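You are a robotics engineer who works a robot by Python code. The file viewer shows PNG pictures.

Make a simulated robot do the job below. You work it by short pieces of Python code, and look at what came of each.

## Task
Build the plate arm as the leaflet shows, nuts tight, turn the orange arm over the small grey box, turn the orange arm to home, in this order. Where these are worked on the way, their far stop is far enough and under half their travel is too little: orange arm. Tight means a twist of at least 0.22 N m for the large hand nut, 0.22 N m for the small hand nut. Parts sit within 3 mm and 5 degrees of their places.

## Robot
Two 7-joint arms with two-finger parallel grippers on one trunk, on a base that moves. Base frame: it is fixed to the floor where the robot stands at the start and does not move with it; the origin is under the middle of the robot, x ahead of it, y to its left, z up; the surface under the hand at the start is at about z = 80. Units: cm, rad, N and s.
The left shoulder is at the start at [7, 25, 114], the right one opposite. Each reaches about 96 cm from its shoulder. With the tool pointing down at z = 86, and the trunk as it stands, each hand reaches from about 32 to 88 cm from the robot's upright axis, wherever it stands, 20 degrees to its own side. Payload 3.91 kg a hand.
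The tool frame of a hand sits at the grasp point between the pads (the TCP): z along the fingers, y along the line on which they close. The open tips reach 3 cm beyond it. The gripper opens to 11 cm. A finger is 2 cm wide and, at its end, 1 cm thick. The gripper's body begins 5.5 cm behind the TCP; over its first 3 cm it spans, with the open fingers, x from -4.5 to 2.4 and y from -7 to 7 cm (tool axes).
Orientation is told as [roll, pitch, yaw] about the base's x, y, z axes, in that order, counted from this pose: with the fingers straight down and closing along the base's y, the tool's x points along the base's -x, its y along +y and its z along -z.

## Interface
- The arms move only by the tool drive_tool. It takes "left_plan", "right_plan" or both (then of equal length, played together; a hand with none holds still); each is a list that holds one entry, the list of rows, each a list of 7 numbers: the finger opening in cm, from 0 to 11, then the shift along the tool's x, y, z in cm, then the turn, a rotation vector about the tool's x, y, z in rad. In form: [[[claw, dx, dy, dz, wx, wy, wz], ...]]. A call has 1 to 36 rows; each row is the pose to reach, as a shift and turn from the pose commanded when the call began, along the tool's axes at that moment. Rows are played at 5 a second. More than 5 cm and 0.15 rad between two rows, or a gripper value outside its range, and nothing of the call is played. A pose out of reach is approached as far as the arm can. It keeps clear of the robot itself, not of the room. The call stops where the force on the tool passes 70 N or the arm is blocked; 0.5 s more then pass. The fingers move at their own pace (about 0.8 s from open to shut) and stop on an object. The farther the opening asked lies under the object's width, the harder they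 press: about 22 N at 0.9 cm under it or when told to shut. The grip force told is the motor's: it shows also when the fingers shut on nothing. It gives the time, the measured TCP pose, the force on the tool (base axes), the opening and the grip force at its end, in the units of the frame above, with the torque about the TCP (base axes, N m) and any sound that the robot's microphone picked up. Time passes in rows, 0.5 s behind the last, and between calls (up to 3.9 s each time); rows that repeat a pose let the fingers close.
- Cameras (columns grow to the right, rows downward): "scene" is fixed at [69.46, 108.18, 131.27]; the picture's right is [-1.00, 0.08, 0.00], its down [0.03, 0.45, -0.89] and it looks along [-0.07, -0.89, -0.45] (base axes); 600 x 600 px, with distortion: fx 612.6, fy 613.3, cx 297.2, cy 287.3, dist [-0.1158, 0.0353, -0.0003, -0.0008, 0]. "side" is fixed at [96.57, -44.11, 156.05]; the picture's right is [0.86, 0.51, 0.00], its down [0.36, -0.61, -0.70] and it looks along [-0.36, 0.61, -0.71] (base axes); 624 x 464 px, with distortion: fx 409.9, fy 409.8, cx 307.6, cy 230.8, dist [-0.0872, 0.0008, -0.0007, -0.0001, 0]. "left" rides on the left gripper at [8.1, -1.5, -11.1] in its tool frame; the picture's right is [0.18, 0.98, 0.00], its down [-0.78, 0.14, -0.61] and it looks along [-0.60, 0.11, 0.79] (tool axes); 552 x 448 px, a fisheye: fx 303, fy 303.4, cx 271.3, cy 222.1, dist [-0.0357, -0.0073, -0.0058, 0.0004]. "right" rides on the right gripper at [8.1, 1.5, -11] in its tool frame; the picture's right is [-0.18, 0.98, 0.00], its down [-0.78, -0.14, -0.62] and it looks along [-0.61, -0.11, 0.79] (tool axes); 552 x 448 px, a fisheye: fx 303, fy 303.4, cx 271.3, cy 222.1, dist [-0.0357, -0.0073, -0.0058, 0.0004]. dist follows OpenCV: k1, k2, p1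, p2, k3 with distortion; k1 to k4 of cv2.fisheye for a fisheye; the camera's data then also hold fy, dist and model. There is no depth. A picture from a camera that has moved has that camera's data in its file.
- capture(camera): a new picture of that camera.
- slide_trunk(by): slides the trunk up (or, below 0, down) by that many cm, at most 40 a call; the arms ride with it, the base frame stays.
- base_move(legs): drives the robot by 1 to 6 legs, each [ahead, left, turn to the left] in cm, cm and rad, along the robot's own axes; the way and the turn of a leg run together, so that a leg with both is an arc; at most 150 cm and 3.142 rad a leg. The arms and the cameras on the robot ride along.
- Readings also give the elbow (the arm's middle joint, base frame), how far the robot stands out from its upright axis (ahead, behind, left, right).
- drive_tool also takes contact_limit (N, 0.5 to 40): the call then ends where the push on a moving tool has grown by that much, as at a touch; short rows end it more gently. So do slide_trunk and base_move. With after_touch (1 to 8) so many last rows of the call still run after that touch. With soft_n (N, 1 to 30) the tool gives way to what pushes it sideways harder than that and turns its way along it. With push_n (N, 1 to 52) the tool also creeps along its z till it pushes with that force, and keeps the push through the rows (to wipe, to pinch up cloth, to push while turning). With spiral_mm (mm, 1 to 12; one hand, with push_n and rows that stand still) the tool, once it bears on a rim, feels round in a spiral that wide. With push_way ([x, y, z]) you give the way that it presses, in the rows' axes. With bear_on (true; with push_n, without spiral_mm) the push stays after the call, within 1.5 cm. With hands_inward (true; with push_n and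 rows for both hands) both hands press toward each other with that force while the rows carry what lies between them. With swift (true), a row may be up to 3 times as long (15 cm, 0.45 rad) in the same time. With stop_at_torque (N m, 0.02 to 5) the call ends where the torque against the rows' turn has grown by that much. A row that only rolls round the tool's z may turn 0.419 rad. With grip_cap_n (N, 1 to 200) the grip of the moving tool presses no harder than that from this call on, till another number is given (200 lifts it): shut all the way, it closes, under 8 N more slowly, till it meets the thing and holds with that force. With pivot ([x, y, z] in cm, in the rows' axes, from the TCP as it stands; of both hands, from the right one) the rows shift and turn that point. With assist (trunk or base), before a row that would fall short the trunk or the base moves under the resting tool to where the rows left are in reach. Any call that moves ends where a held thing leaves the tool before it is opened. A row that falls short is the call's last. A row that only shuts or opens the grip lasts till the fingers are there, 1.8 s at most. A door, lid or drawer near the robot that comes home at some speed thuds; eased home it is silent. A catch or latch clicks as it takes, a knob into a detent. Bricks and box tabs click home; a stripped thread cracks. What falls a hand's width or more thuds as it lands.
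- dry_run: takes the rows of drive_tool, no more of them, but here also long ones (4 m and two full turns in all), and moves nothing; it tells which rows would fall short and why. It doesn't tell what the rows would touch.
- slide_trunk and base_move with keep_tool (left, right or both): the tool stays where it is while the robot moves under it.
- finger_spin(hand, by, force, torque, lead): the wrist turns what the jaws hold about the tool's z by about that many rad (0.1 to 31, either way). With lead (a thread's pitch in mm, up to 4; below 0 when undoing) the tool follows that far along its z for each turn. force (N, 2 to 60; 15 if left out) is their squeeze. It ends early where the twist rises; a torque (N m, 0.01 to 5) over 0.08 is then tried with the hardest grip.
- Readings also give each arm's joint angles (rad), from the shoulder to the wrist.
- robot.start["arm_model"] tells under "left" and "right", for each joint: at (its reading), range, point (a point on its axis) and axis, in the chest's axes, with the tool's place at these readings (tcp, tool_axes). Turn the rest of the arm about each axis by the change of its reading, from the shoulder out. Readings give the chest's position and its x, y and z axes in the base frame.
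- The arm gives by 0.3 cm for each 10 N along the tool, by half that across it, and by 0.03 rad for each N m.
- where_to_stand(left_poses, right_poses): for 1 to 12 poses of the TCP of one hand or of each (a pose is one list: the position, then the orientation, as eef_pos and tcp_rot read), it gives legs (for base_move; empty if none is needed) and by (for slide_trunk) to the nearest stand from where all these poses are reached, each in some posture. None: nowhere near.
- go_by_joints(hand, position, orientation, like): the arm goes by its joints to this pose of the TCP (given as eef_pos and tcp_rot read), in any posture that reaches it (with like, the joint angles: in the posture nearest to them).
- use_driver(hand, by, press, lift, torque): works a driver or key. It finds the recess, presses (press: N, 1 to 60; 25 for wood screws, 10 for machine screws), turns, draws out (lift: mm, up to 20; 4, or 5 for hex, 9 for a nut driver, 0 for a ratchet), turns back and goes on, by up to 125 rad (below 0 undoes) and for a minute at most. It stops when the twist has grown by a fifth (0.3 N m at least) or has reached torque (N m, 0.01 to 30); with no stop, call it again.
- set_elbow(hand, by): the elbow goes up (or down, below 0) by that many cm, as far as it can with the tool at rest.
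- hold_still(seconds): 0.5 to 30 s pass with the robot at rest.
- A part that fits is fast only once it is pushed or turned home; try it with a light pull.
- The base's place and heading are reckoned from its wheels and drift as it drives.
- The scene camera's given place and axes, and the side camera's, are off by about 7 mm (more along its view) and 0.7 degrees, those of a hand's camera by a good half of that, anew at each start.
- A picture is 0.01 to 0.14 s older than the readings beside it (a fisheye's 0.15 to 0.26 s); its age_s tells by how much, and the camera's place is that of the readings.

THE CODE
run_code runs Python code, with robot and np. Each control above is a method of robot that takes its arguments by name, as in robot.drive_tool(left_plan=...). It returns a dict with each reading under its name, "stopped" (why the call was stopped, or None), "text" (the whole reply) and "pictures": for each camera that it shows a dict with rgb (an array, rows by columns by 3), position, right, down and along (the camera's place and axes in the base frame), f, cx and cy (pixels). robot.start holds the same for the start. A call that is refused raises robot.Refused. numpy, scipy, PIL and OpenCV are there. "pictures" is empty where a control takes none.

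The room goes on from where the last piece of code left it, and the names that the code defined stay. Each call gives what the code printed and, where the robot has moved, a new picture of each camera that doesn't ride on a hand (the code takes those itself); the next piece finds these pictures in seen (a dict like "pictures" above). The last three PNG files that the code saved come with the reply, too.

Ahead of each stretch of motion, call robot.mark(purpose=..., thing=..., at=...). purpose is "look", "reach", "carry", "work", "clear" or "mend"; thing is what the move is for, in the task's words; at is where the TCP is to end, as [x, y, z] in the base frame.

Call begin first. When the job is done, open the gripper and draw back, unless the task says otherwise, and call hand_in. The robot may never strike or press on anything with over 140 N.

Request:
begin()

```text
The code runs in /workdir/runs/start0.
time: 0.0
left_eef_pos: [43.33, 33.61, 111.57]
left_tcp_rot: [0.0, 0.002, -0.001]
left_wrist_force: [-0.9, -0.4, 0.4]
left_wrist_torque: [0.02, 0.02, -0.01]
left_width: 11.01
left_gripper_force: 0.0
left_joint angles: [1.536, 1.166, -1.016, 2.143, 1.857, -2.011, 1.038]
left_elbow: [24.38, 61.08, 114.71]
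right_eef_pos: [57.42, -7.17, 109.35]
right_tcp_rot: [-0.001, 0.001, 0.001]
right_wrist_force: [-0.4, 0.3, -0.4]
right_wrist_torque: [-0.02, -0.02, -0.02]
right_width: 11.0
right_gripper_force: 0.2
right_joint angles: [1.541, 0.398, -1.148, 1.662, -1.564, 1.983, -1.883]
right_elbow: [44.8, -38.62, 113.91]
trunk travel left (down, up): [-57.5, 36.5]
robot x, y, heading: [-0.03, -0.21, -0.001]
stands out: [62.3, 29.0, 69.3, 46.7]
chest position: [0.36, 0.11, 113.97]
chest axes: [[1.0, 0.0, -0.0037], [0.0, 1.0, -0.0011], [0.0037, 0.0011, 1.0]]
at 0 s; pictures: scene, side
```

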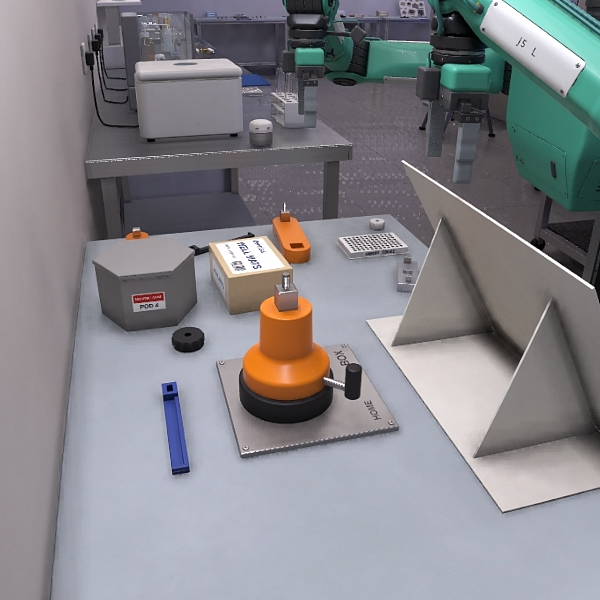

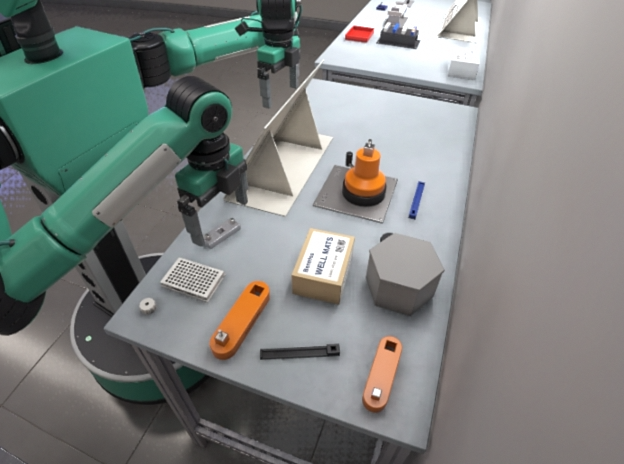

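```python
import numpy as np, cv2, os
from PIL import Image
print(robot.start.keys())
for k,v in robot.start.items():
    if k not in('pictures','text'): print(k, v)
pics={}
for c in ['scene','side','left','right']:
    r=robot.capture(camera=c)
    p=r['pictures'][c]
    pics[c]=p
    print(c,{k:v for k,v in p.items() if k!='rgb'})
Image.fromarray(pics['left']['rgb']).resize((1104,896),Image.LANCZOS).save('left0.png')
Image.fromarray(pics['right']['rgb']).resize((1104,896),Image.LANCZOS).save('right0.png')
print(os.getcwd())
```

```text
dict_keys(['stopped', 'text', 'time', 'left_eef_pos', 'left_tcp_rot', 'left_wrist_force', 'left_wrist_torque', 'left_width', 'left_gripper_force', 'left_joint angles', 'left_elbow', 'right_eef_pos', 'right_tcp_rot', 'right_wrist_force', 'right_wrist_torque', 'right_width', 'right_gripper_force', 'right_joint angles', 'right_elbow', 'trunk travel left (down, up)', 'robot x, y, heading', 'stands out', 'chest position', 'chest axes', 'pictures', 'arm_model'])
stopped None
time 0.0
left_eef_pos [43.33, 33.61, 111.57]
left_tcp_rot [0.0, 0.002, -0.001]
left_wrist_force [-0.9, -0.4, 0.4]
left_wrist_torque [0.02, 0.02, -0.01]
left_width 11.01
left_gripper_force 0.0
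left_joint angles [1.536, 1.166, -1.016, 2.143, 1.857, -2.011, 1.038]
left_elbow [24.38, 61.08, 114.71]
right_eef_pos [57.42, -7.17, 109.35]
right_tcp_rot [-0.001, 0.001, 0.001]
right_wrist_force [-0.4, 0.3, -0.4]
right_wrist_torque [-0.02, -0.02, -0.02]
right_width 11.0
right_gripper_force 0.2
right_joint angles [1.541, 0.398, -1.148, 1.662, -1.564, 1.983, -1.883]
right_elbow [44.8, -38.62, 113.91]
trunk travel left (down, up) [-57.5, 36.5]
robot x, y, heading [-0.03, -0.21, -0.001]
stands out [62.3, 29.0, 69.3, 46.7]
chest position [0.36, 0.11, 113.97]
chest axes [[1.0, 0.0, -0.0037], [0.0, 1.0, -0.0011], [0.0037, 0.0011, 1.0]]
arm_model {'left': {'at': [1.53537, 1.16605, -1.01613, 2.14379, 1.85773, -2.01027, 1.03847], 'range': [[-1.15192, 2.96706], [-0.40143, 2.56563], [-2.56563, 2.56563], [0.03491, 2.51327], [-2.86234, 2.86234], [-2.00713, 2.00713], [-3.00197, 3.00197]], 'point': [[6.57, 17.32, 0.08], [6.57, 24.88, 0.08], [11.3, 35.91, -0.05], [23.91, 60.98, 0.63], [30.85, 52.92, 6.21], [42.34, 33.29, 16.97], [42.38, 33.3, 11.47]], 'axis': [[0.0, -1.0, -0.0011], [0.0316, -0.0011, 0.9995], [-0.3936, -0.9192, 0.0115], [0.457, -0.2065, -0.8652], [-0.4569, 0.7801, -0.4275], [-0.8613, -0.5081, -0.0066], [-0.0068, -0.0014, 1.0]], 'slides': [False, False, False, False, False, False, False], 'tcp': [42.47, 33.32, -2.03], 'tool_axes': [[-1.0, -0.0005, -0.0068], [-0.0005, 1.0, 0.0014], [0.0068, 0.0014, -1.0]]}, 'right': {'at': [1.54078, 0.39846, -1.14773, 1.66173, -1.56399, 1.98217, -1.88321], 'range': [[-1.15192, 2.96706], [-0.40143, 2.56563], [-2.56563, 2.56563], [0.03491, 2.51327], [-2.86234, 2.86234], [-2.00713, 2.00713], [-3.00197, 3.00197]], 'point': [[6.57, -17.56, 0.04], [6.57, -25.12, 0.03], [17.63, -29.78, -0.26], [44.16, -38.96, -0.15], [49.36, -29.26, 4.64], [56.39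, -7.32, 14.77], [56.42, -7.32, 9.27]], 'axis': [[0.0, -1.0, -0.0011], [-0.0262, 0.0011, -0.9997], [0.9214, -0.3879, -0.0246], [-0.1353, -0.3793, 0.9153], [0.2792, 0.8718, 0.4026], [-0.9515, 0.3075, -0.0058], [0.0065, 0.0011, -1.0]], 'slides': [False, False, False, False, False, False, False], 'tcp': [56.51, -7.3, -4.23], 'tool_axes': [[-1.0, 0.0001, -0.0065], [0.0001, 1.0, 0.0011], [0.0065, 0.0011, -1.0]]}}
scene {'position': array([ 69.46, 108.18, 131.27]), 'right': array([-0.9971,  0.0766,  0.    ]), 'down': array([ 0.0344,  0.4479, -0.8934]), 'along': array([-0.0684, -0.8908, -0.4492]), 'f': 612.6, 'cx': 297.2, 'cy': 287.3, 'fy': 613.3, 'dist': array([-0.1158,  0.0353, -0.0003, -0.0008,  0.    ]), 'model': 'radial', 'age_s': 0.11}
side {'position': array([ 96.57, -44.11, 156.05]), 'right': array([0.8627, 0.5058, 0.    ]), 'down': array([ 0.3594, -0.6129, -0.7037]), 'along': array([-0.3559,  0.607 , -0.7105]), 'f': 409.9, 'cx': 307.6, 'cy': 230.8, 'fy': 409.8, 'dist': array([-0.0872,  0.0008, -0.0007, -0.0001,  0.    ]), 'model': 'radial', 'age_s': 0.122}
left {'position': array([ 35.17,  32.15, 122.57]), 'right': array([-0.1792,  0.9838, -0.0012]), 'down': array([0.7756, 0.1421, 0.615 ]), 'along': array([ 0.6052,  0.1093, -0.7886]), 'f': 303.0, 'cx': 271.3, 'cy': 222.1, 'fy': 303.4, 'dist': array([-0.0357, -0.0073, -0.0058,  0.0004]), 'model': 'fisheye', 'age_s': 0.249}
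right {'position': array([ 49.24,  -5.74, 120.45]), 'right': array([ 0.1767,  0.9843, -0.0015]), 'down': array([ 0.7762, -0.1384,  0.6151]), 'along': array([ 0.6052, -0.1099, -0.7884]), 'f': 303.0, 'cx': 271.3, 'cy': 222.1, 'fy': 303.4, 'dist': array([-0.0357, -0.0073, -0.0058,  0.0004]), 'model': 'fisheye', 'age_s': 0.184}
/workdir/runs/start0
at 0 s; pictures: left0.png, right0.png
```

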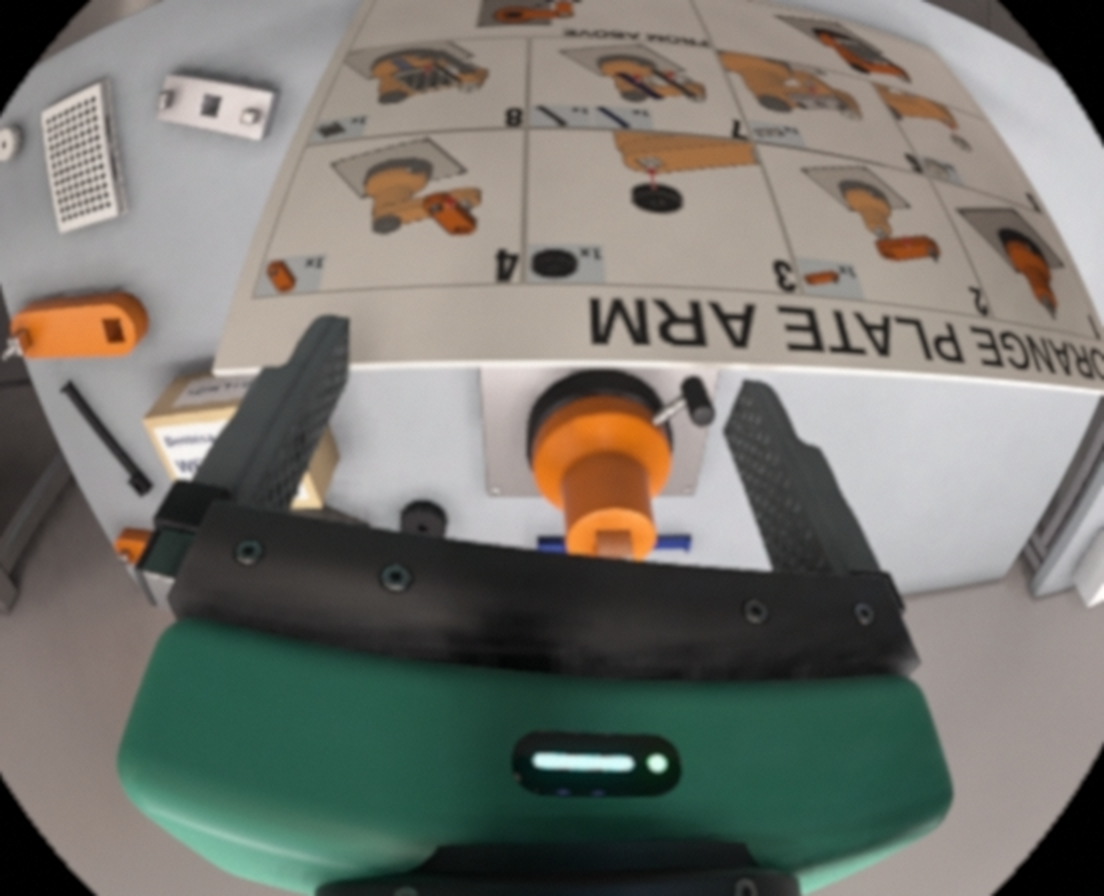

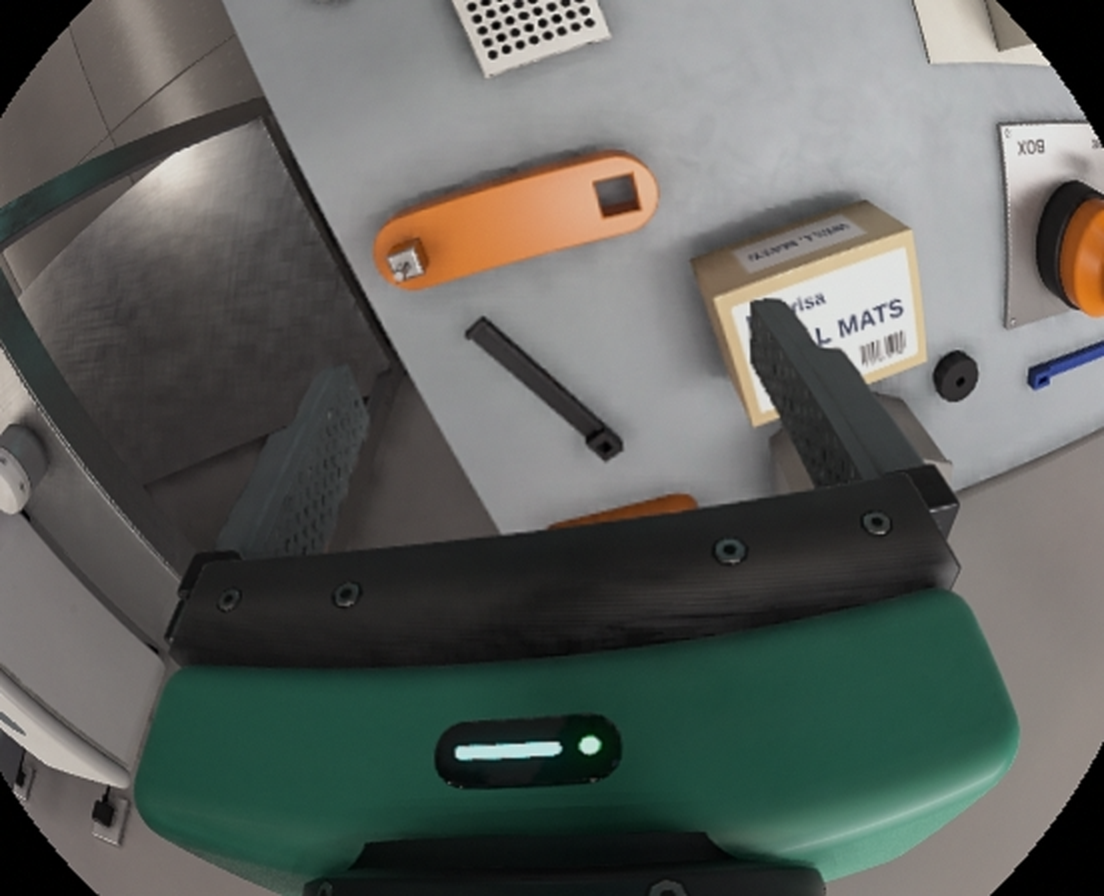

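```python
from scipy.spatial.transform import Rotation as Rot
def Kof(p): return np.array([[p['f'],0,p['cx']],[0,p['fy'],p['cy']],[0,0,1.]])
def Rof(p): return np.array([p['right'],p['down'],p['along']],float)  # base->cam
def proj(p,X):
    X=np.atleast_2d(np.array(X,float))
    c=(X-p['position'])@Rof(p).T
    d=np.array(p['dist'],float)
    if p['model']=='fisheye':
        r=np.hypot(c[:,0],c[:,1]); th=np.arctan2(r,c[:,2])
        td=th*(1+d[0]*th**2+d[1]*th**4+d[2]*th**6+d[3]*th**8)
        s=td/np.maximum(r,1e-9)
        x=c[:,0]*s;y=c[:,1]*s
    else:
        a=c[:,0]/c[:,2];b=c[:,1]/c[:,2];r2=a*a+b*b
        k=1+d[0]*r2+d[1]*r2**2+d[4]*r2**3
        x=a*k+2*d[2]*a*b+d[3]*(r2+2*a*a); y=b*k+d[2]*(r2+2*b*b)+2*d[3]*a*b
    return np.stack([p['f']*x+p['cx'],p['fy']*y+p['cy']],1)
def ray(p,uv):
    uv=np.atleast_2d(np.array(uv,float))
    d=np.array(p['dist'],float)
    if p['model']=='fisheye':
        x=(uv[:,0]-p['cx'])/p['f'];y=(uv[:,1]-p['cy'])/p['fy']
        td=np.hypot(x,y); th=td.copy()
        for _ in range(30):
            f=th*(1+d[0]*th**2+d[1]*th**4+d[2]*th**6+d[3]*th**8)-td
            g=1+3*d[0]*th**2+5*d[1]*th**4+7*d[2]*th**6+9*d[3]*th**8
            th-=f/g
        s=np.sin(th)/np.maximum(td,1e-9)
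        c=np.stack([x*s,y*s,np.cos(th)],1)
    else:
        u=cv2.undistortPointsIter(uv.reshape(-1,1,2),Kof(p),d,None,None,(cv2.TERM_CRITERIA_COUNT|cv2.TERM_CRITERIA_EPS,50,1e-9)).reshape(-1,2)
        c=np.concatenate([u,np.ones((len(u),1))],1); c/=np.linalg.norm(c,axis=1,keepdims=True)
    return c@Rof(p)
def onz(p,uv,z):
    r=ray(p,uv); t=(z-p['position'][2])/r[:,2]
    return p['position']+r*t[:,None]
def tri(obs):
    A=np.zeros((3,3));b=np.zeros(3)
    for p,uv in obs:
        r=ray(p,uv)[0]; M=np.eye(3)-np.outer(r,r); A+=M;b+=M@p['position']
    X=np.linalg.solve(A,b)
    res=[np.round(proj(p,X)[0]-np.array(uv),1).tolist() for p,uv in obs]
    return X,res
def crop(p,x0,y0,x1,y1,s=6,name='c.png',grid=10,gamma=1.0):
    im=p['rgb'] if isinstance(p,dict) else p
    c=im[y0:y1,x0:x1]
    c=cv2.resize(c,None,fx=s,fy=s,interpolation=cv2.INTER_CUBIC)
    if gamma!=1: c=(255*(c/255.)**gamma).astype(np.uint8)
    c=np.ascontiguousarray(c)
    if grid:
        for x in range((x0//grid+1)*grid,x1,grid):
            X=int((x-x0+.5)*s); cv2.line(c,(X,0),(X,8),(255,255,0),1)
            if (x//grid)%2==0: cv2.putText(c,str(x),(X-12,20),cv2.FONT_HERSHEY_SIMPLEX,0.4,(255,255,0),1)
        for y in range((y0//grid+1)*grid,y1,grid):
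            Y=int((y-y0+.5)*s); cv2.line(c,(0,Y),(8,Y),(255,255,0),1)
            if (y//grid)%2==0: cv2.putText(c,str(y),(10,Y+4),cv2.FONT_HERSHEY_SIMPLEX,0.4,(255,255,0),1)
    if name: Image.fromarray(c).save(name)
    return c
def plane_view(p,O,U,V,w,h,ppc):
    # O origin top-left, U,V unit dirs, w,h in cm
    xs=np.arange(int(w*ppc))/ppc; ys=np.arange(int(h*ppc))/ppc
    gx,gy=np.meshgrid(xs,ys)
    P=np.array(O)+gx.reshape(-1,1)*np.array(U)+gy.reshape(-1,1)*np.array(V)
    uv=proj(p,P).astype(np.float32)
    return cv2.remap(p['rgb'],uv[:,0].reshape(gx.shape),uv[:,1].reshape(gx.shape),cv2.INTER_CUBIC)
crop(pics['scene'],150,180,430,480,4,'a.png',20)
crop(pics['side'],120,200,460,430,4,'b.png',20)
crop(pics['side'],200,50,460,240,5,'c.png',20)
```

```text
at 0 s; pictures: a.png, b.png, c.png
```

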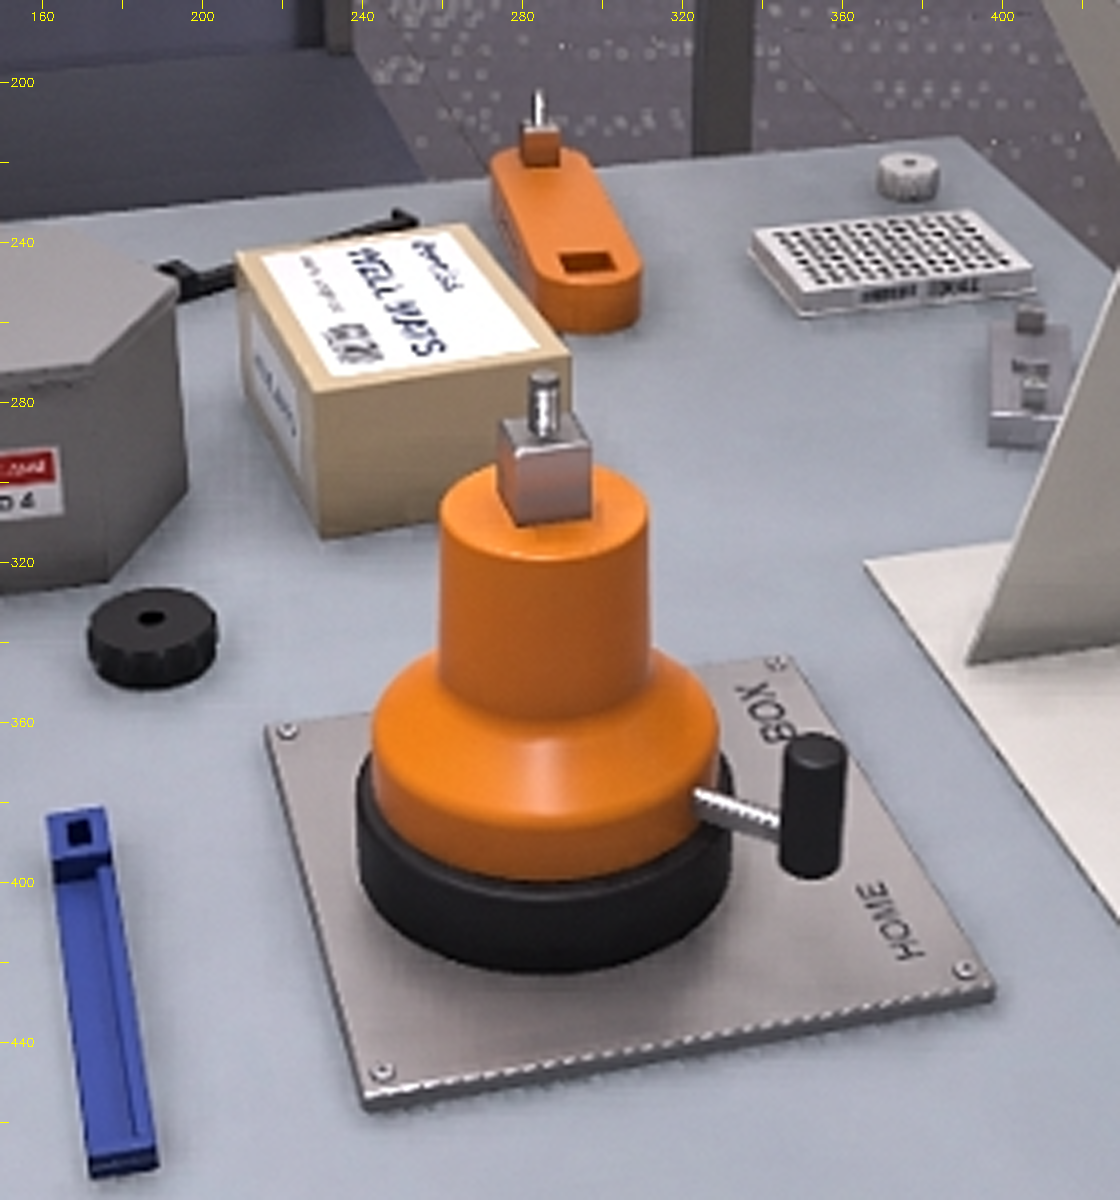

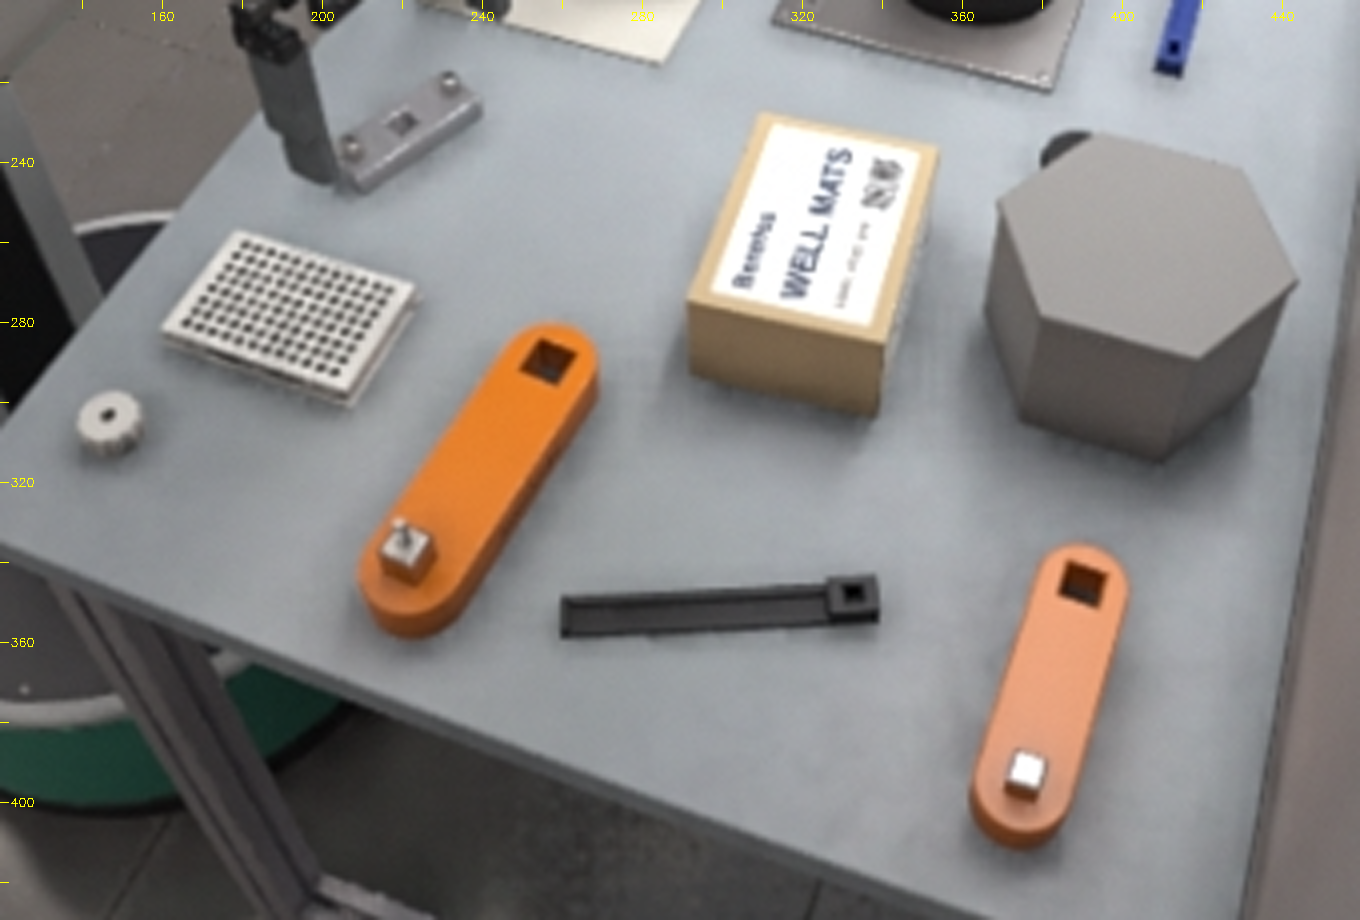

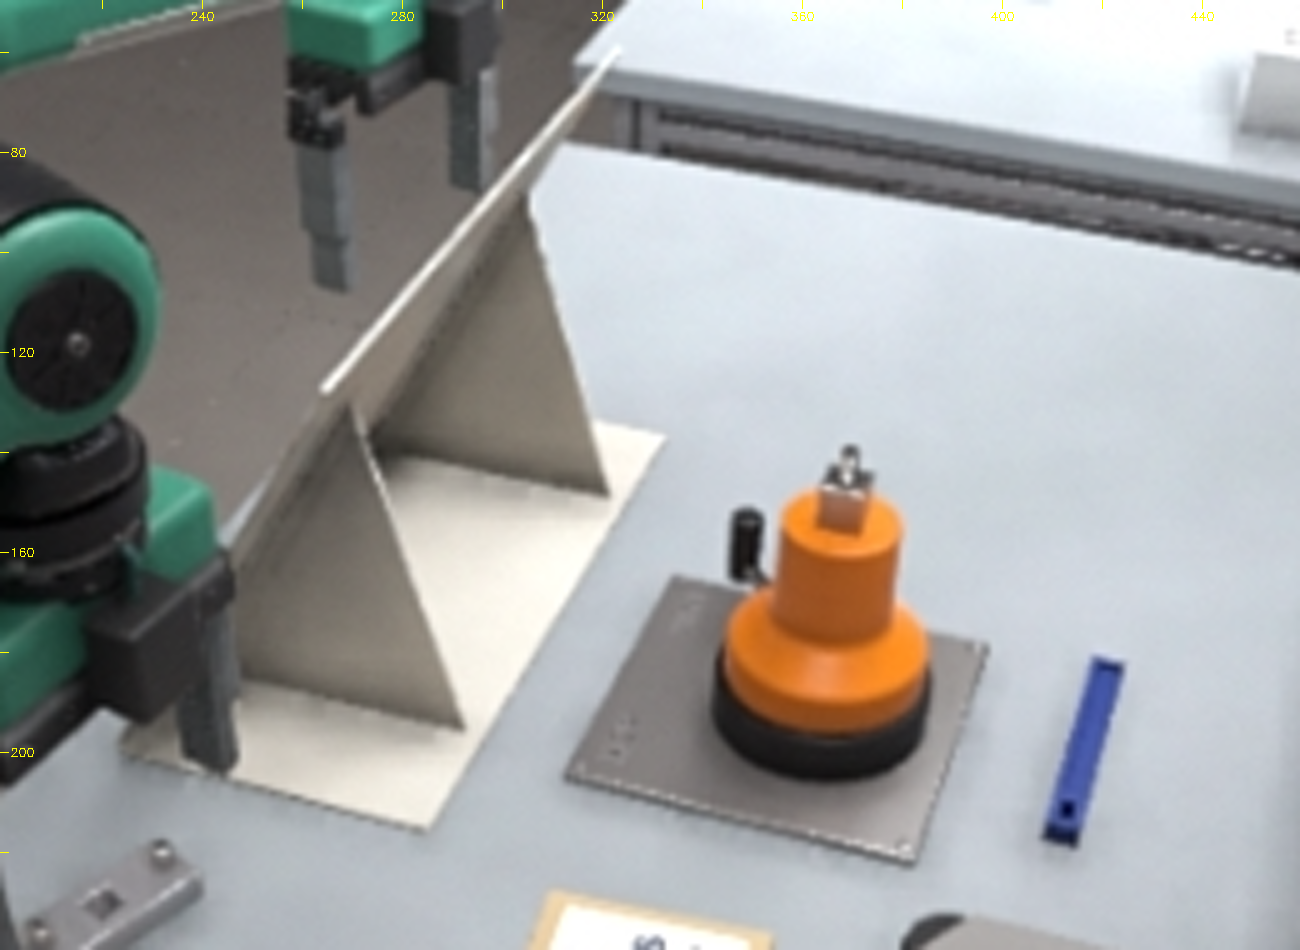

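```python
S,D,L,Rr=pics['scene'],pics['side'],pics['left'],pics['right']
def T(name,*o):
    X,res=tri(o); print(name,np.round(X,2),res); return X
a=T('leaf top right',(S,(402,161)),(D,(264.5,127)),(L,(107,186)))
T('stand back right',(S,(365.5,320.5)),(D,(285,215.5)),(Rr,(465,31)))
T('stand back left',(S,(503,513)),(D,(332.5,137)))
T('stud top',(S,(285,273.5)),(D,(369.5,140)))
T('plate c1',(S,(215.5,361)),(D,(382,221)),(Rr,(503,163)))
T('plate c2',(S,(240.5,453.5)),(D,(397,178.5)))
T('plate c3',(S,(398,425.5)),(D,(334,164.5)))
T('plate c4',(S,(346.5,343)),(D,(312.5,204)),(Rr,(501,62)))
T('small nut',(S,(376.5,220)),(D,(146.5,303)))
T('link1 stud top',(S,(284,202.5)),(D,(219,330)))
T('handle top',(S,(353,367)),(D,(348.5,153)))
print(onz(D,[(224,199)],80.3))
print(onz(D,[(323,60)],a[2]))
```

```text
leaf top right [ 46.84  21.95 106.99] [[3.7, 5.6], [1.4, -1.0], [-10.4, 7.5]]
stand back right [50.92 21.83 81.18] [[3.8, -0.2], [0.0, -0.2], [-0.7, 3.7]]
stand back left [43.47 63.24 80.37] [[0.8, -0.6], [0.2, 0.2]]
stud top [65.5  40.21 99.07] [[2.0, -1.0], [0.9, 0.6]]
plate c1 [74.46 32.85 81.3 ] [[8.1, 2.2], [0.9, 0.3], [-0.5, 5.4]]
plate c2 [71.42 52.02 81.19] [[4.2, -1.2], [1.7, 0.6]]
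plate c3 [51.87 48.5  81.24] [[1.6, -0.9], [0.6, 0.4]]
plate c4 [55.13 29.21 81.56] [[4.5, 0.2], [-0.0, -0.3], [-0.8, 3.9]]
small nut [ 41.77 -18.61  83.6 ] [[0.9, -0.7], [0.8, 0.7]]
link1 stud top [ 62.23 -17.64  88.6 ] [[1.9, -1.0], [2.1, 1.4]]
handle top [57.52 46.05 88.85] [[2.2, -1.2], [0.9, 0.6]]
[[31.81212857 19.5630929  80.3       ]]
[[ 40.10980667  61.15028958 106.98637242]]
at 0 s; pictures: none, as the robot has not moved
```

```python
A=np.array([47.0,22.2,106.9]);B=np.array([40.1,61.2,106.9]);C=np.array([32.2,19.6,80.4])
U=(A-B)/np.linalg.norm(A-B); V=C-A; V-=U*(V@U); V/=np.linalg.norm(V)
print(U,V,np.linalg.norm(A-B),np.linalg.norm(C-A))
LF=(B,U,V)
ims=[robot.capture(camera='left')['pictures']['left'] for i in range(6)]
Lm=dict(ims[0]); Lm['rgb']=np.mean([i['rgb'] for i in ims],0).astype(np.uint8)
v=plane_view(Lm,B-2*U-2*V,U,V,46,34,30)
Image.fromarray(v).save('a.png')
```

```text
[ 0.17421743 -0.98470721  0.        ] [-0.48571684 -0.08593452 -0.86988184] 39.60568141062593 30.463913077607085
at 0 s; pictures: a.png
```

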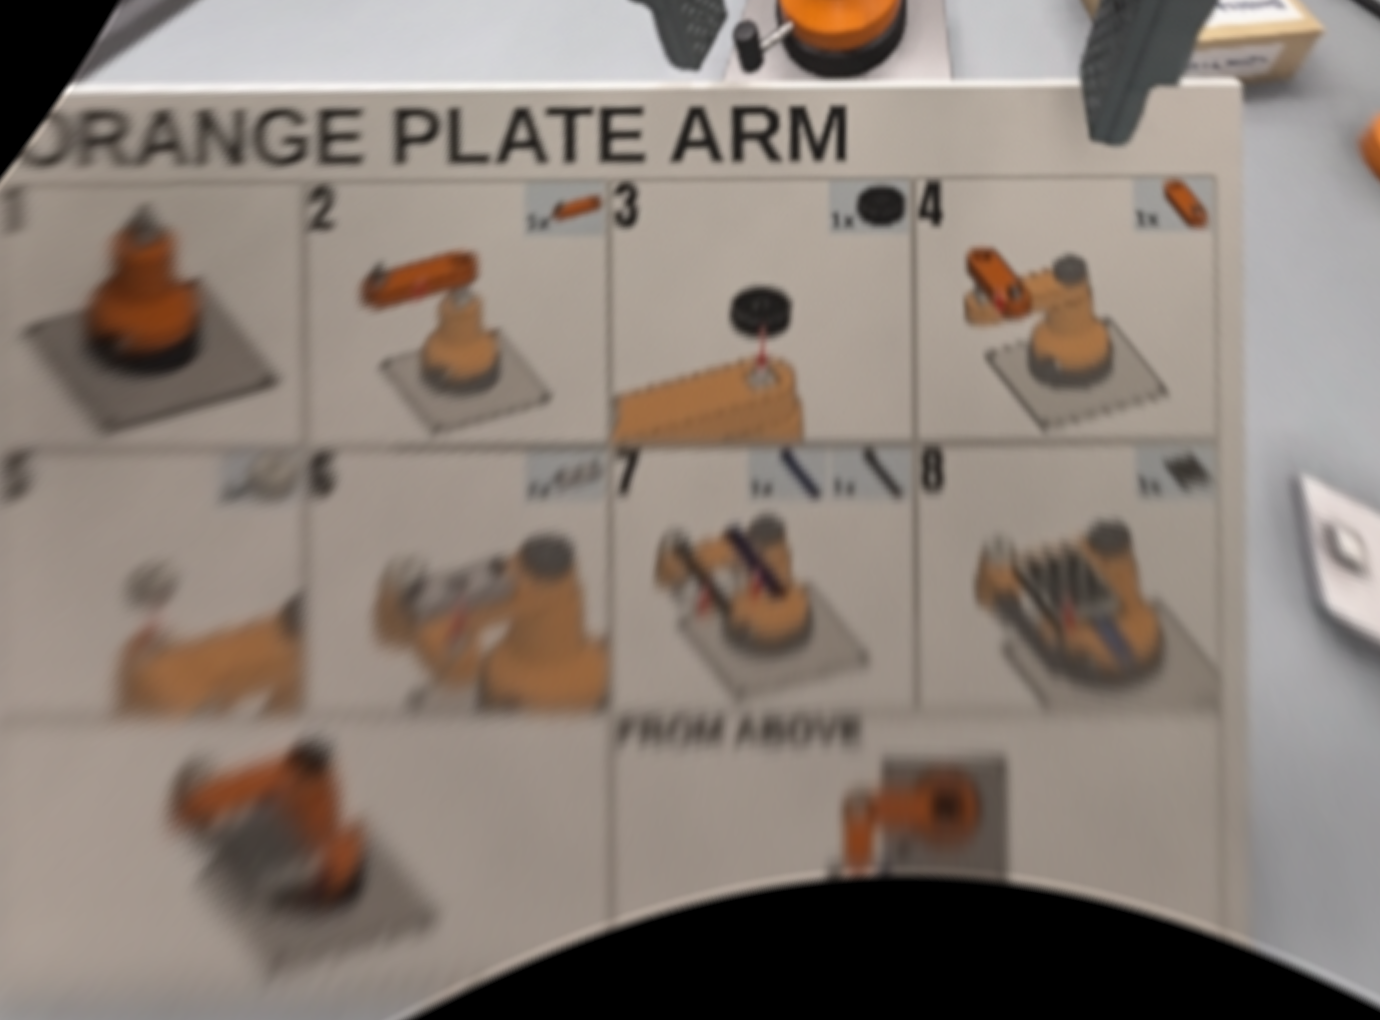

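```python
print([np.abs(ims[0]['rgb'].astype(int)-i['rgb']).mean() for i in ims])
def deconv(im,sig,it=25):
    im=im.astype(np.float32)+1; u=im.copy()
    for _ in range(it):
        c=cv2.GaussianBlur(u,(0,0),sig); u*=cv2.GaussianBlur(im/c,(0,0),sig)
    return np.clip(u-1,0,255).astype(np.uint8)
Ld=dict(Lm); Ld['rgb']=deconv(Lm['rgb'],1.1,30)
v=plane_view(Ld,B-2*U-0*V,U,V,44,30,32)
Image.fromarray(v).save('a.png')
# top views on the table plane: right = -y, down = -x
def top(p,z,x1=105,y1=85,w=120,h=85,ppc=10,name=None):
    v=plane_view(p,(x1,y1,z),(0,-1,0),(-1,0,0),w,h,ppc); v=np.ascontiguousarray(v)
    st=10 if w>40 else (2 if w>12 else 1)
    for y in range(int(np.ceil((y1-w)/st))*st,int(y1)+1,st):
        X=int((y1-y)*ppc); cv2.line(v,(X,0),(X,10),(255,255,0),1); cv2.putText(v,str(y),(X-8,22),0,0.4,(255,255,0),1)
    for x in range(int(np.ceil((x1-h)/st))*st,int(x1)+1,st):
        Y=int((x1-x)*ppc); cv2.line(v,(0,Y),(10,Y),(255,255,0),1); cv2.putText(v,str(x),(12,Y+4),0,0.4,(255,255,0),1)
    if name: Image.fromarray(v).save(name)
    return v
top(D,80.5,name='b.png',ppc=11)
crop(D,0,100,320,464,3,'c.png',20,gamma=0.7);
```

```text
[np.float64(0.0), np.float64(2.952748932453416), np.float64(5.295403079710145), np.float64(1.168396038216011), np.float64(1.464451507505176), np.float64(1.204685882505176)]
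at 0 s; pictures: a.png, b.png, c.png
```

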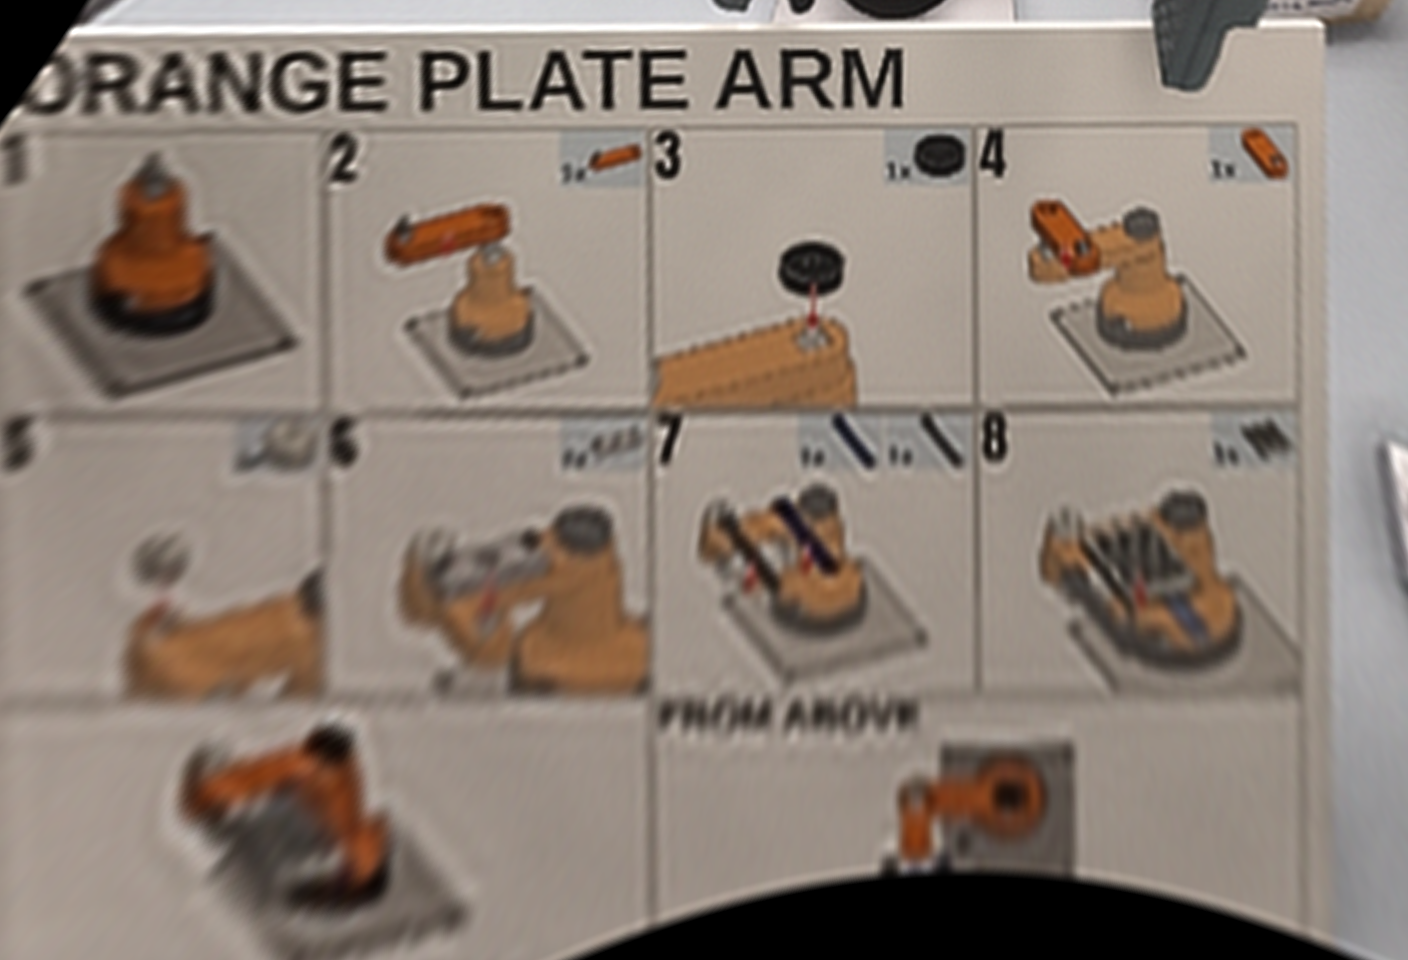

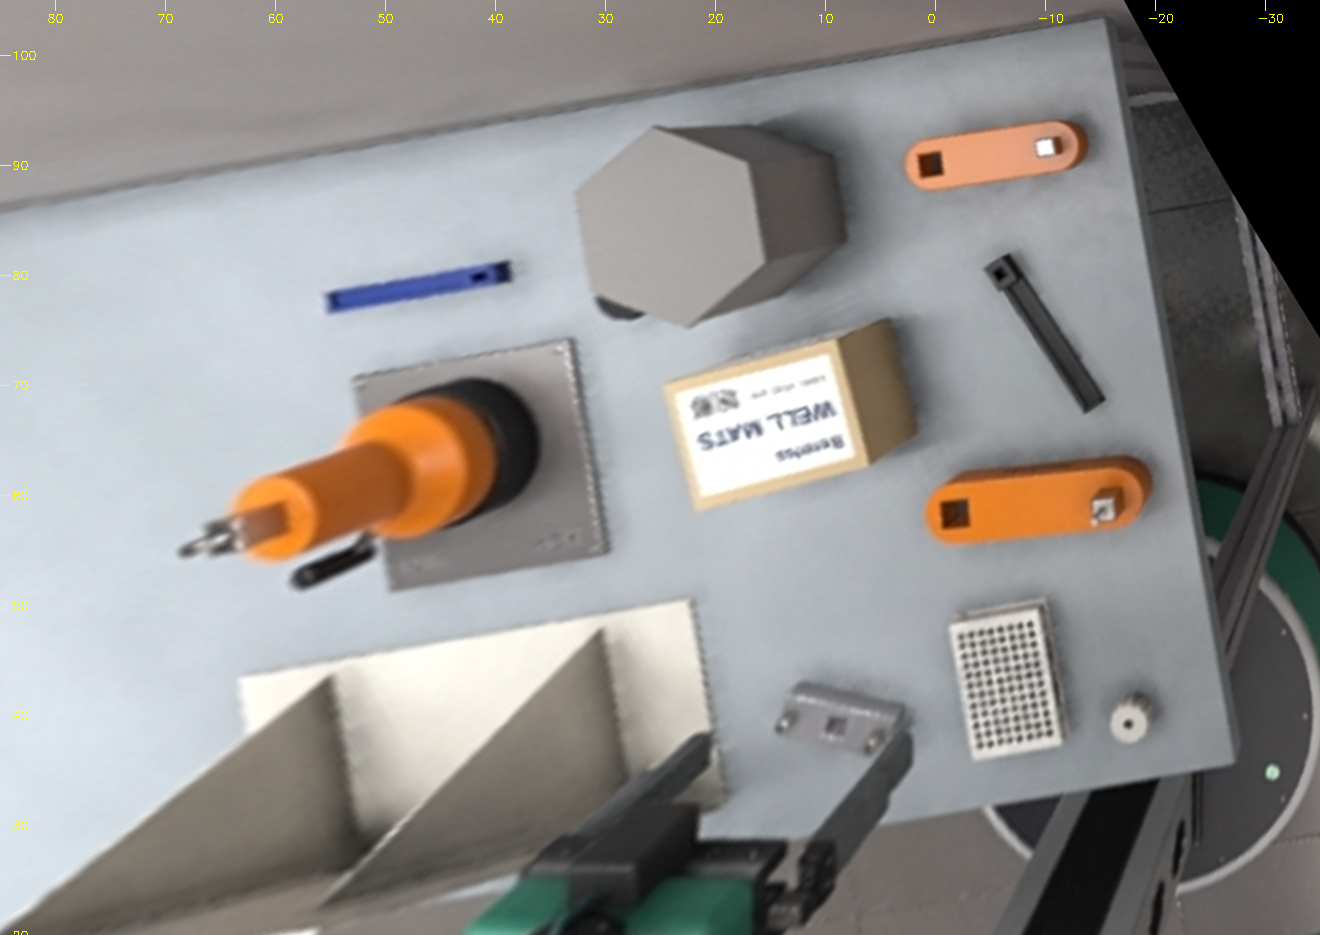

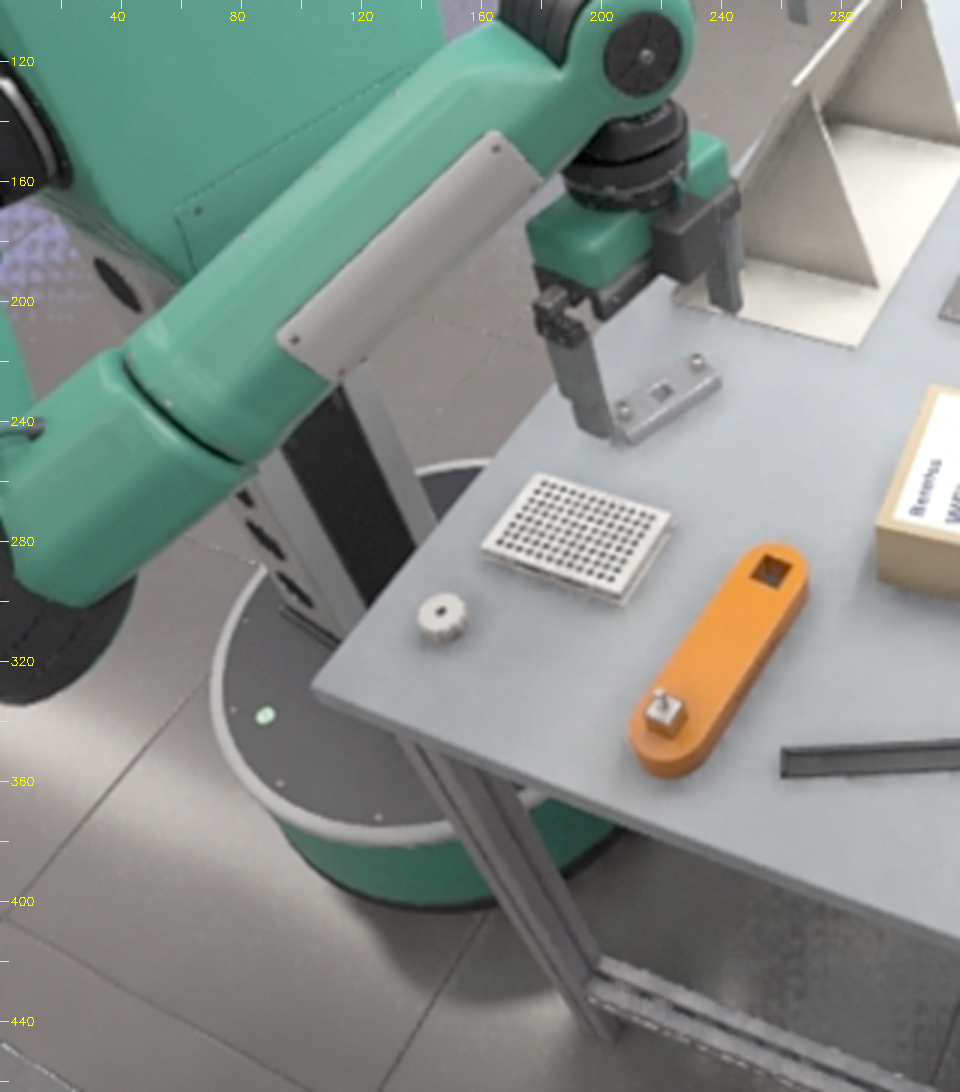

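```python
R0=np.diag([-1.,1.,-1.])
def Rm(rpy): return Rot.from_euler('xyz',rpy).as_matrix()@R0
def rpy_of(R): return Rot.from_matrix(R@R0.T).as_euler('xyz')
state={'r':robot.start}
def upd(r):
    if 'left_eef_pos' in r: state['r']=r
    return r
def pose(h):
    r=state['r']; return np.array(r[h+'_eef_pos'],float),Rm(r[h+'_tcp_rot'])
def width(h): return state['r'][h+'_width']
def rows_from(P0,R0_,poses):
    out=[]
    for P,R,w in poses:
        d=R0_.T@(np.array(P)-P0); rv=Rot.from_matrix(R0_.T@R).as_rotvec()
        out.append([float(np.clip(w,0,11))]+[float(x) for x in d]+[float(x) for x in rv])
    return out
def show(r,h):
    print('t',r.get('time'),'stopped',r['stopped'])
    for k in ['eef_pos','tcp_rot','wrist_force','wrist_torque','width','gripper_force','joint angles','elbow']:
        print(' ',k,r.get(h+'_'+k),end=';')
    print()
def dry(h,poses):
    P0,Rr0=pose(h)
    r=robot.dry_run(**{h+'_plan':[rows_from(P0,Rr0,poses)]})
    return r['text']
for P,rp in [((32.7,39.5,103),(0,-0.38,0)),((33,40,106),(0,-0.3,0)),((33,42,104),(0,-0.38,-0.1))]:
    print(P,rp,dry('left',[((38,36,110.5),Rm((0,-0.15,0)),11),(P,Rm(rp),11)]))
print(Rm((0,-0.38,0)))
```

```text
(32.7, 39.5, 103) (0, -0.38, 0) left hand would fall short: row 2 (row 2: joint 4 at its end (1 is at the shoulder); short by 4.0 cm and 0.087 rad; the last pose is in reach with the trunk moved by -10.0 cm; with assist the robot looks for a place from which the rows are in reach)
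(33, 40, 106) (0, -0.3, 0) left hand would fall short: row 2 (row 2: joint 4 at its end (1 is at the shoulder); short by 0.9 cm and 0.017 rad; the last pose is in reach with the trunk moved by -5.0 cm; with assist the robot looks for a place from which the rows are in reach)
(33, 42, 104) (0, -0.38, -0.1) left hand would fall short: row 2 (row 2: joint 4 at its end (1 is at the shoulder); short by 2.0 cm and 0.052 rad; the last pose is in reach with the trunk moved by -5.0 cm; with assist the robot looks for a place from which the rows are in reach)
[[-0.92866464  0.          0.37092047]
 [ 0.          1.          0.        ]
 [-0.37092047  0.         -0.92866464]]
at 0 s; pictures: scene, side
```

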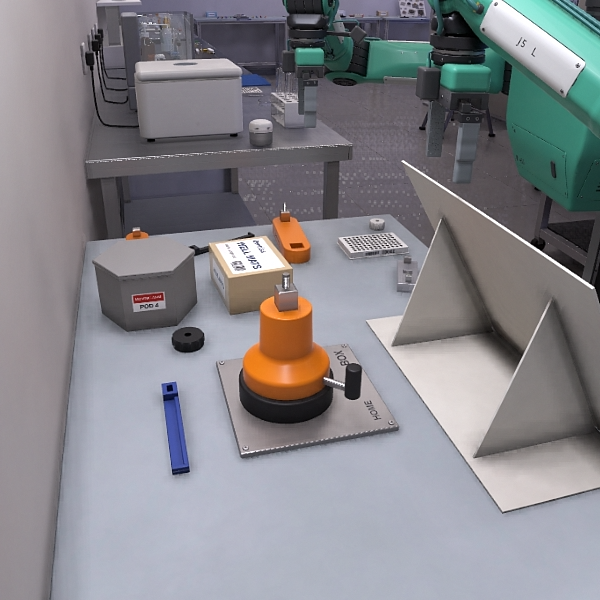

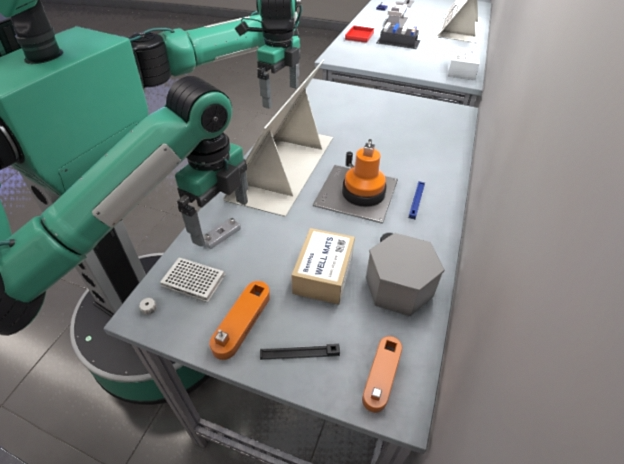

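```python
AM=robot.start['arm_model']
def fk_chest(h,q):
    m=AM[h]; R=np.eye(3); t=np.zeros(3); pts=[]
    for i in range(7):
        a=np.array(m['axis'][i]);a=a/np.linalg.norm(a);p=np.array(m['point'][i])
        pts.append(R@p+t)
        Ri=Rot.from_rotvec(a*(q[i]-m['at'][i])).as_matrix()
        t=R@(p-Ri@p)+t; R=R@Ri
    return R@np.array(m['tcp'])+t, R@np.array(m['tool_axes']).T, pts
def chest(r=None):
    r=r or state['r']; return np.array(r['chest position']),np.array(r['chest axes']).T
def fk(h,q,ch=None):
    c,Rc=ch or chest(); p,R,pts=fk_chest(h,q); return c+Rc@p,Rc@R,[c+Rc@x for x in pts]
print(fk('left',robot.start['left_joint angles'])[:2], fk('right',robot.start['right_joint angles'])[:2])
CAM={'left':(np.array([8.1,-1.5,-11.1]),),'right':(np.array([8.1,1.5,-11.]),)}
camT={}
for h in ['left','right']:
    P,R=pose(h); p=pics[h]
    camT[h]=(R.T@(p['position']-P), Rof(p)@R)
    print(camT[h])
def fakecam(h,P,R):
    p=dict(pics[h]); t,M=camT[h]; p['position']=P+R@t; m=M@R.T; p['right'],p['down'],p['along']=m; return p
def leafclear(P,R,w=11):
    n=np.cross(U,V); n*=-np.sign(n[0])
    pts=[P+R@np.array([x,y,3]) for x in(-1,1) for y in(-w/2-1,w/2+1)]+[P+R@np.array([x,y,-5.5]) for x in(-4.5,2.4) for y in(-7,7)]
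    return min((q-A)@n for q in pts)
for P,rp in [((32,44,104),(0,-0.35,-0.2)),((32,46,103),(0,-0.38,-0.3)),((33,42,107),(0,-0.28,-0.1)),((31,46,102),(0,-0.4,-0.4)),((31,47,100),(0,-0.4,-0.45))]:
    P=np.array(P,float);R=Rm(rp);c=fakecam('left',P,R)
    print(P,rp,'cam',c['position'].round(1),'clear',round(leafclear(P,R),1),dry('left',[((38,38,110.5),Rm((0,-0.15,0)),11),(P,R,11)])[:150])
    for vv in (12,21,30):
        print('  ',[proj(c,B+u*U+vv*V)[0].round().tolist() for u in (0,10,20,30,39.5)])
```

```text
(array([ 42.84681435,  33.45598284, 111.77957031]), array([[-1.00002207e+00, -9.75710326e-04,  3.88278973e-03],
       [-9.85990570e-04,  1.00000086e+00,  8.55012045e-04],
       [-3.88292784e-03,  8.54600049e-04, -1.00002365e+00]])) (array([ 56.83445492,  -7.18454484, 109.54063692]), array([[-1.00002405e+00, -3.94257226e-04,  2.77158919e-03],
       [-4.08427817e-04,  1.00000057e+00, -1.06139709e-03],
       [-2.77127135e-03, -1.06313990e-03, -1.00002478e+00]]))
(array([  8.18051959,  -1.46815927, -10.98366094]), array([[ 0.18018095,  0.98362031,  0.00156036],
       [-0.77422596,  0.14287553, -0.61654968],
       [-0.60666639,  0.10990515,  0.78738824]]))
(array([  8.18966182,   1.42708675, -11.09324852]), array([[-1.77685623e-01,  9.84123638e-01,  3.38191763e-04],
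       [-7.75445724e-01, -1.39791937e-01, -6.15736269e-01],
       [-6.05877895e-01, -1.09717295e-01,  7.87904627e-01]]))
[ 32.  44. 104.] (0, -0.35, -0.2) cam [ 20.5  44.8 111.5] clear 3.2 every row is in reach
   [[484.0, 161.0], [367.0, 164.0], [234.0, 174.0], [131.0, 188.0], [68.0, 198.0]]
   [[459.0, 63.0], [351.0, 60.0], [233.0, 74.0], [137.0, 98.0], [76.0, 121.0]]
   [[429.0, -5.0], [334.0, -9.0], [234.0, 5.0], [149.0, 31.0], [90.0, 58.0]]
[ 32.  46. 103.] (0, -0.38, -0.3) cam [ 20.4  48.  110.2] clear 2.0 every row is in reach
   [[480.0, 154.0], [348.0, 166.0], [216.0, 185.0], [124.0, 202.0], [71.0, 214.0]]
   [[448.0, 47.0], [329.0, 55.0], [211.0, 82.0], [125.0, 114.0], [73.0, 139.0]]
   [[413.0, -23.0], [311.0, -16.0], [211.0, 10.0], [134.0, 45.0], [82.0, 76.0]]
[ 33.  42. 107.] (0, -0.28, -0.1) cam [ 22.   41.6 115.3] clear 4.7 every row is in reach
   [[478.0, 150.0], [378.0, 144.0], [255.0, 146.0], [145.0, 156.0], [73.0, 167.0]]
   [[456.0, 68.0], [364.0, 57.0], [256.0, 59.0], [158.0, 74.0], [89.0, 93.0]]
   [[432.0, 10.0], [350.0, -1.0], [258.0, 1.0], [173.0, 16.0], [108.0, 36.0]]
[ 31.  46. 102.] (0, -0.4, -0.4) cam [ 19.5  49.2 108.9] clear 1.9 every row is in reach
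   [[491.0, 160.0], [356.0, 180.0], [228.0, 204.0], [141.0, 221.0], [91.0, 233.0]]
   [[454.0, 47.0], [332.0, 65.0], [217.0, 100.0], [136.0, 134.0], [88.0, 159.0]]
   [[413.0, -27.0], [309.0, -11.0], [212.0, 24.0], [139.0, 63.0], [91.0, 96.0]]
[ 31.  47. 100.] (0, -0.4, -0.45) cam [ 19.7  50.8 106.9] clear 0.6 every row is in reach
   [[494.0, 178.0], [347.0, 204.0], [217.0, 229.0], [136.0, 244.0], [91.0, 253.0]]
   [[453.0, 52.0], [320.0, 79.0], [204.0, 120.0], [128.0, 155.0], [85.0, 179.0]]
   [[406.0, -29.0], [296.0, -4.0], [198.0, 38.0], [129.0, 81.0], [86.0, 114.0]]
at 0 s; pictures: scene, side
```

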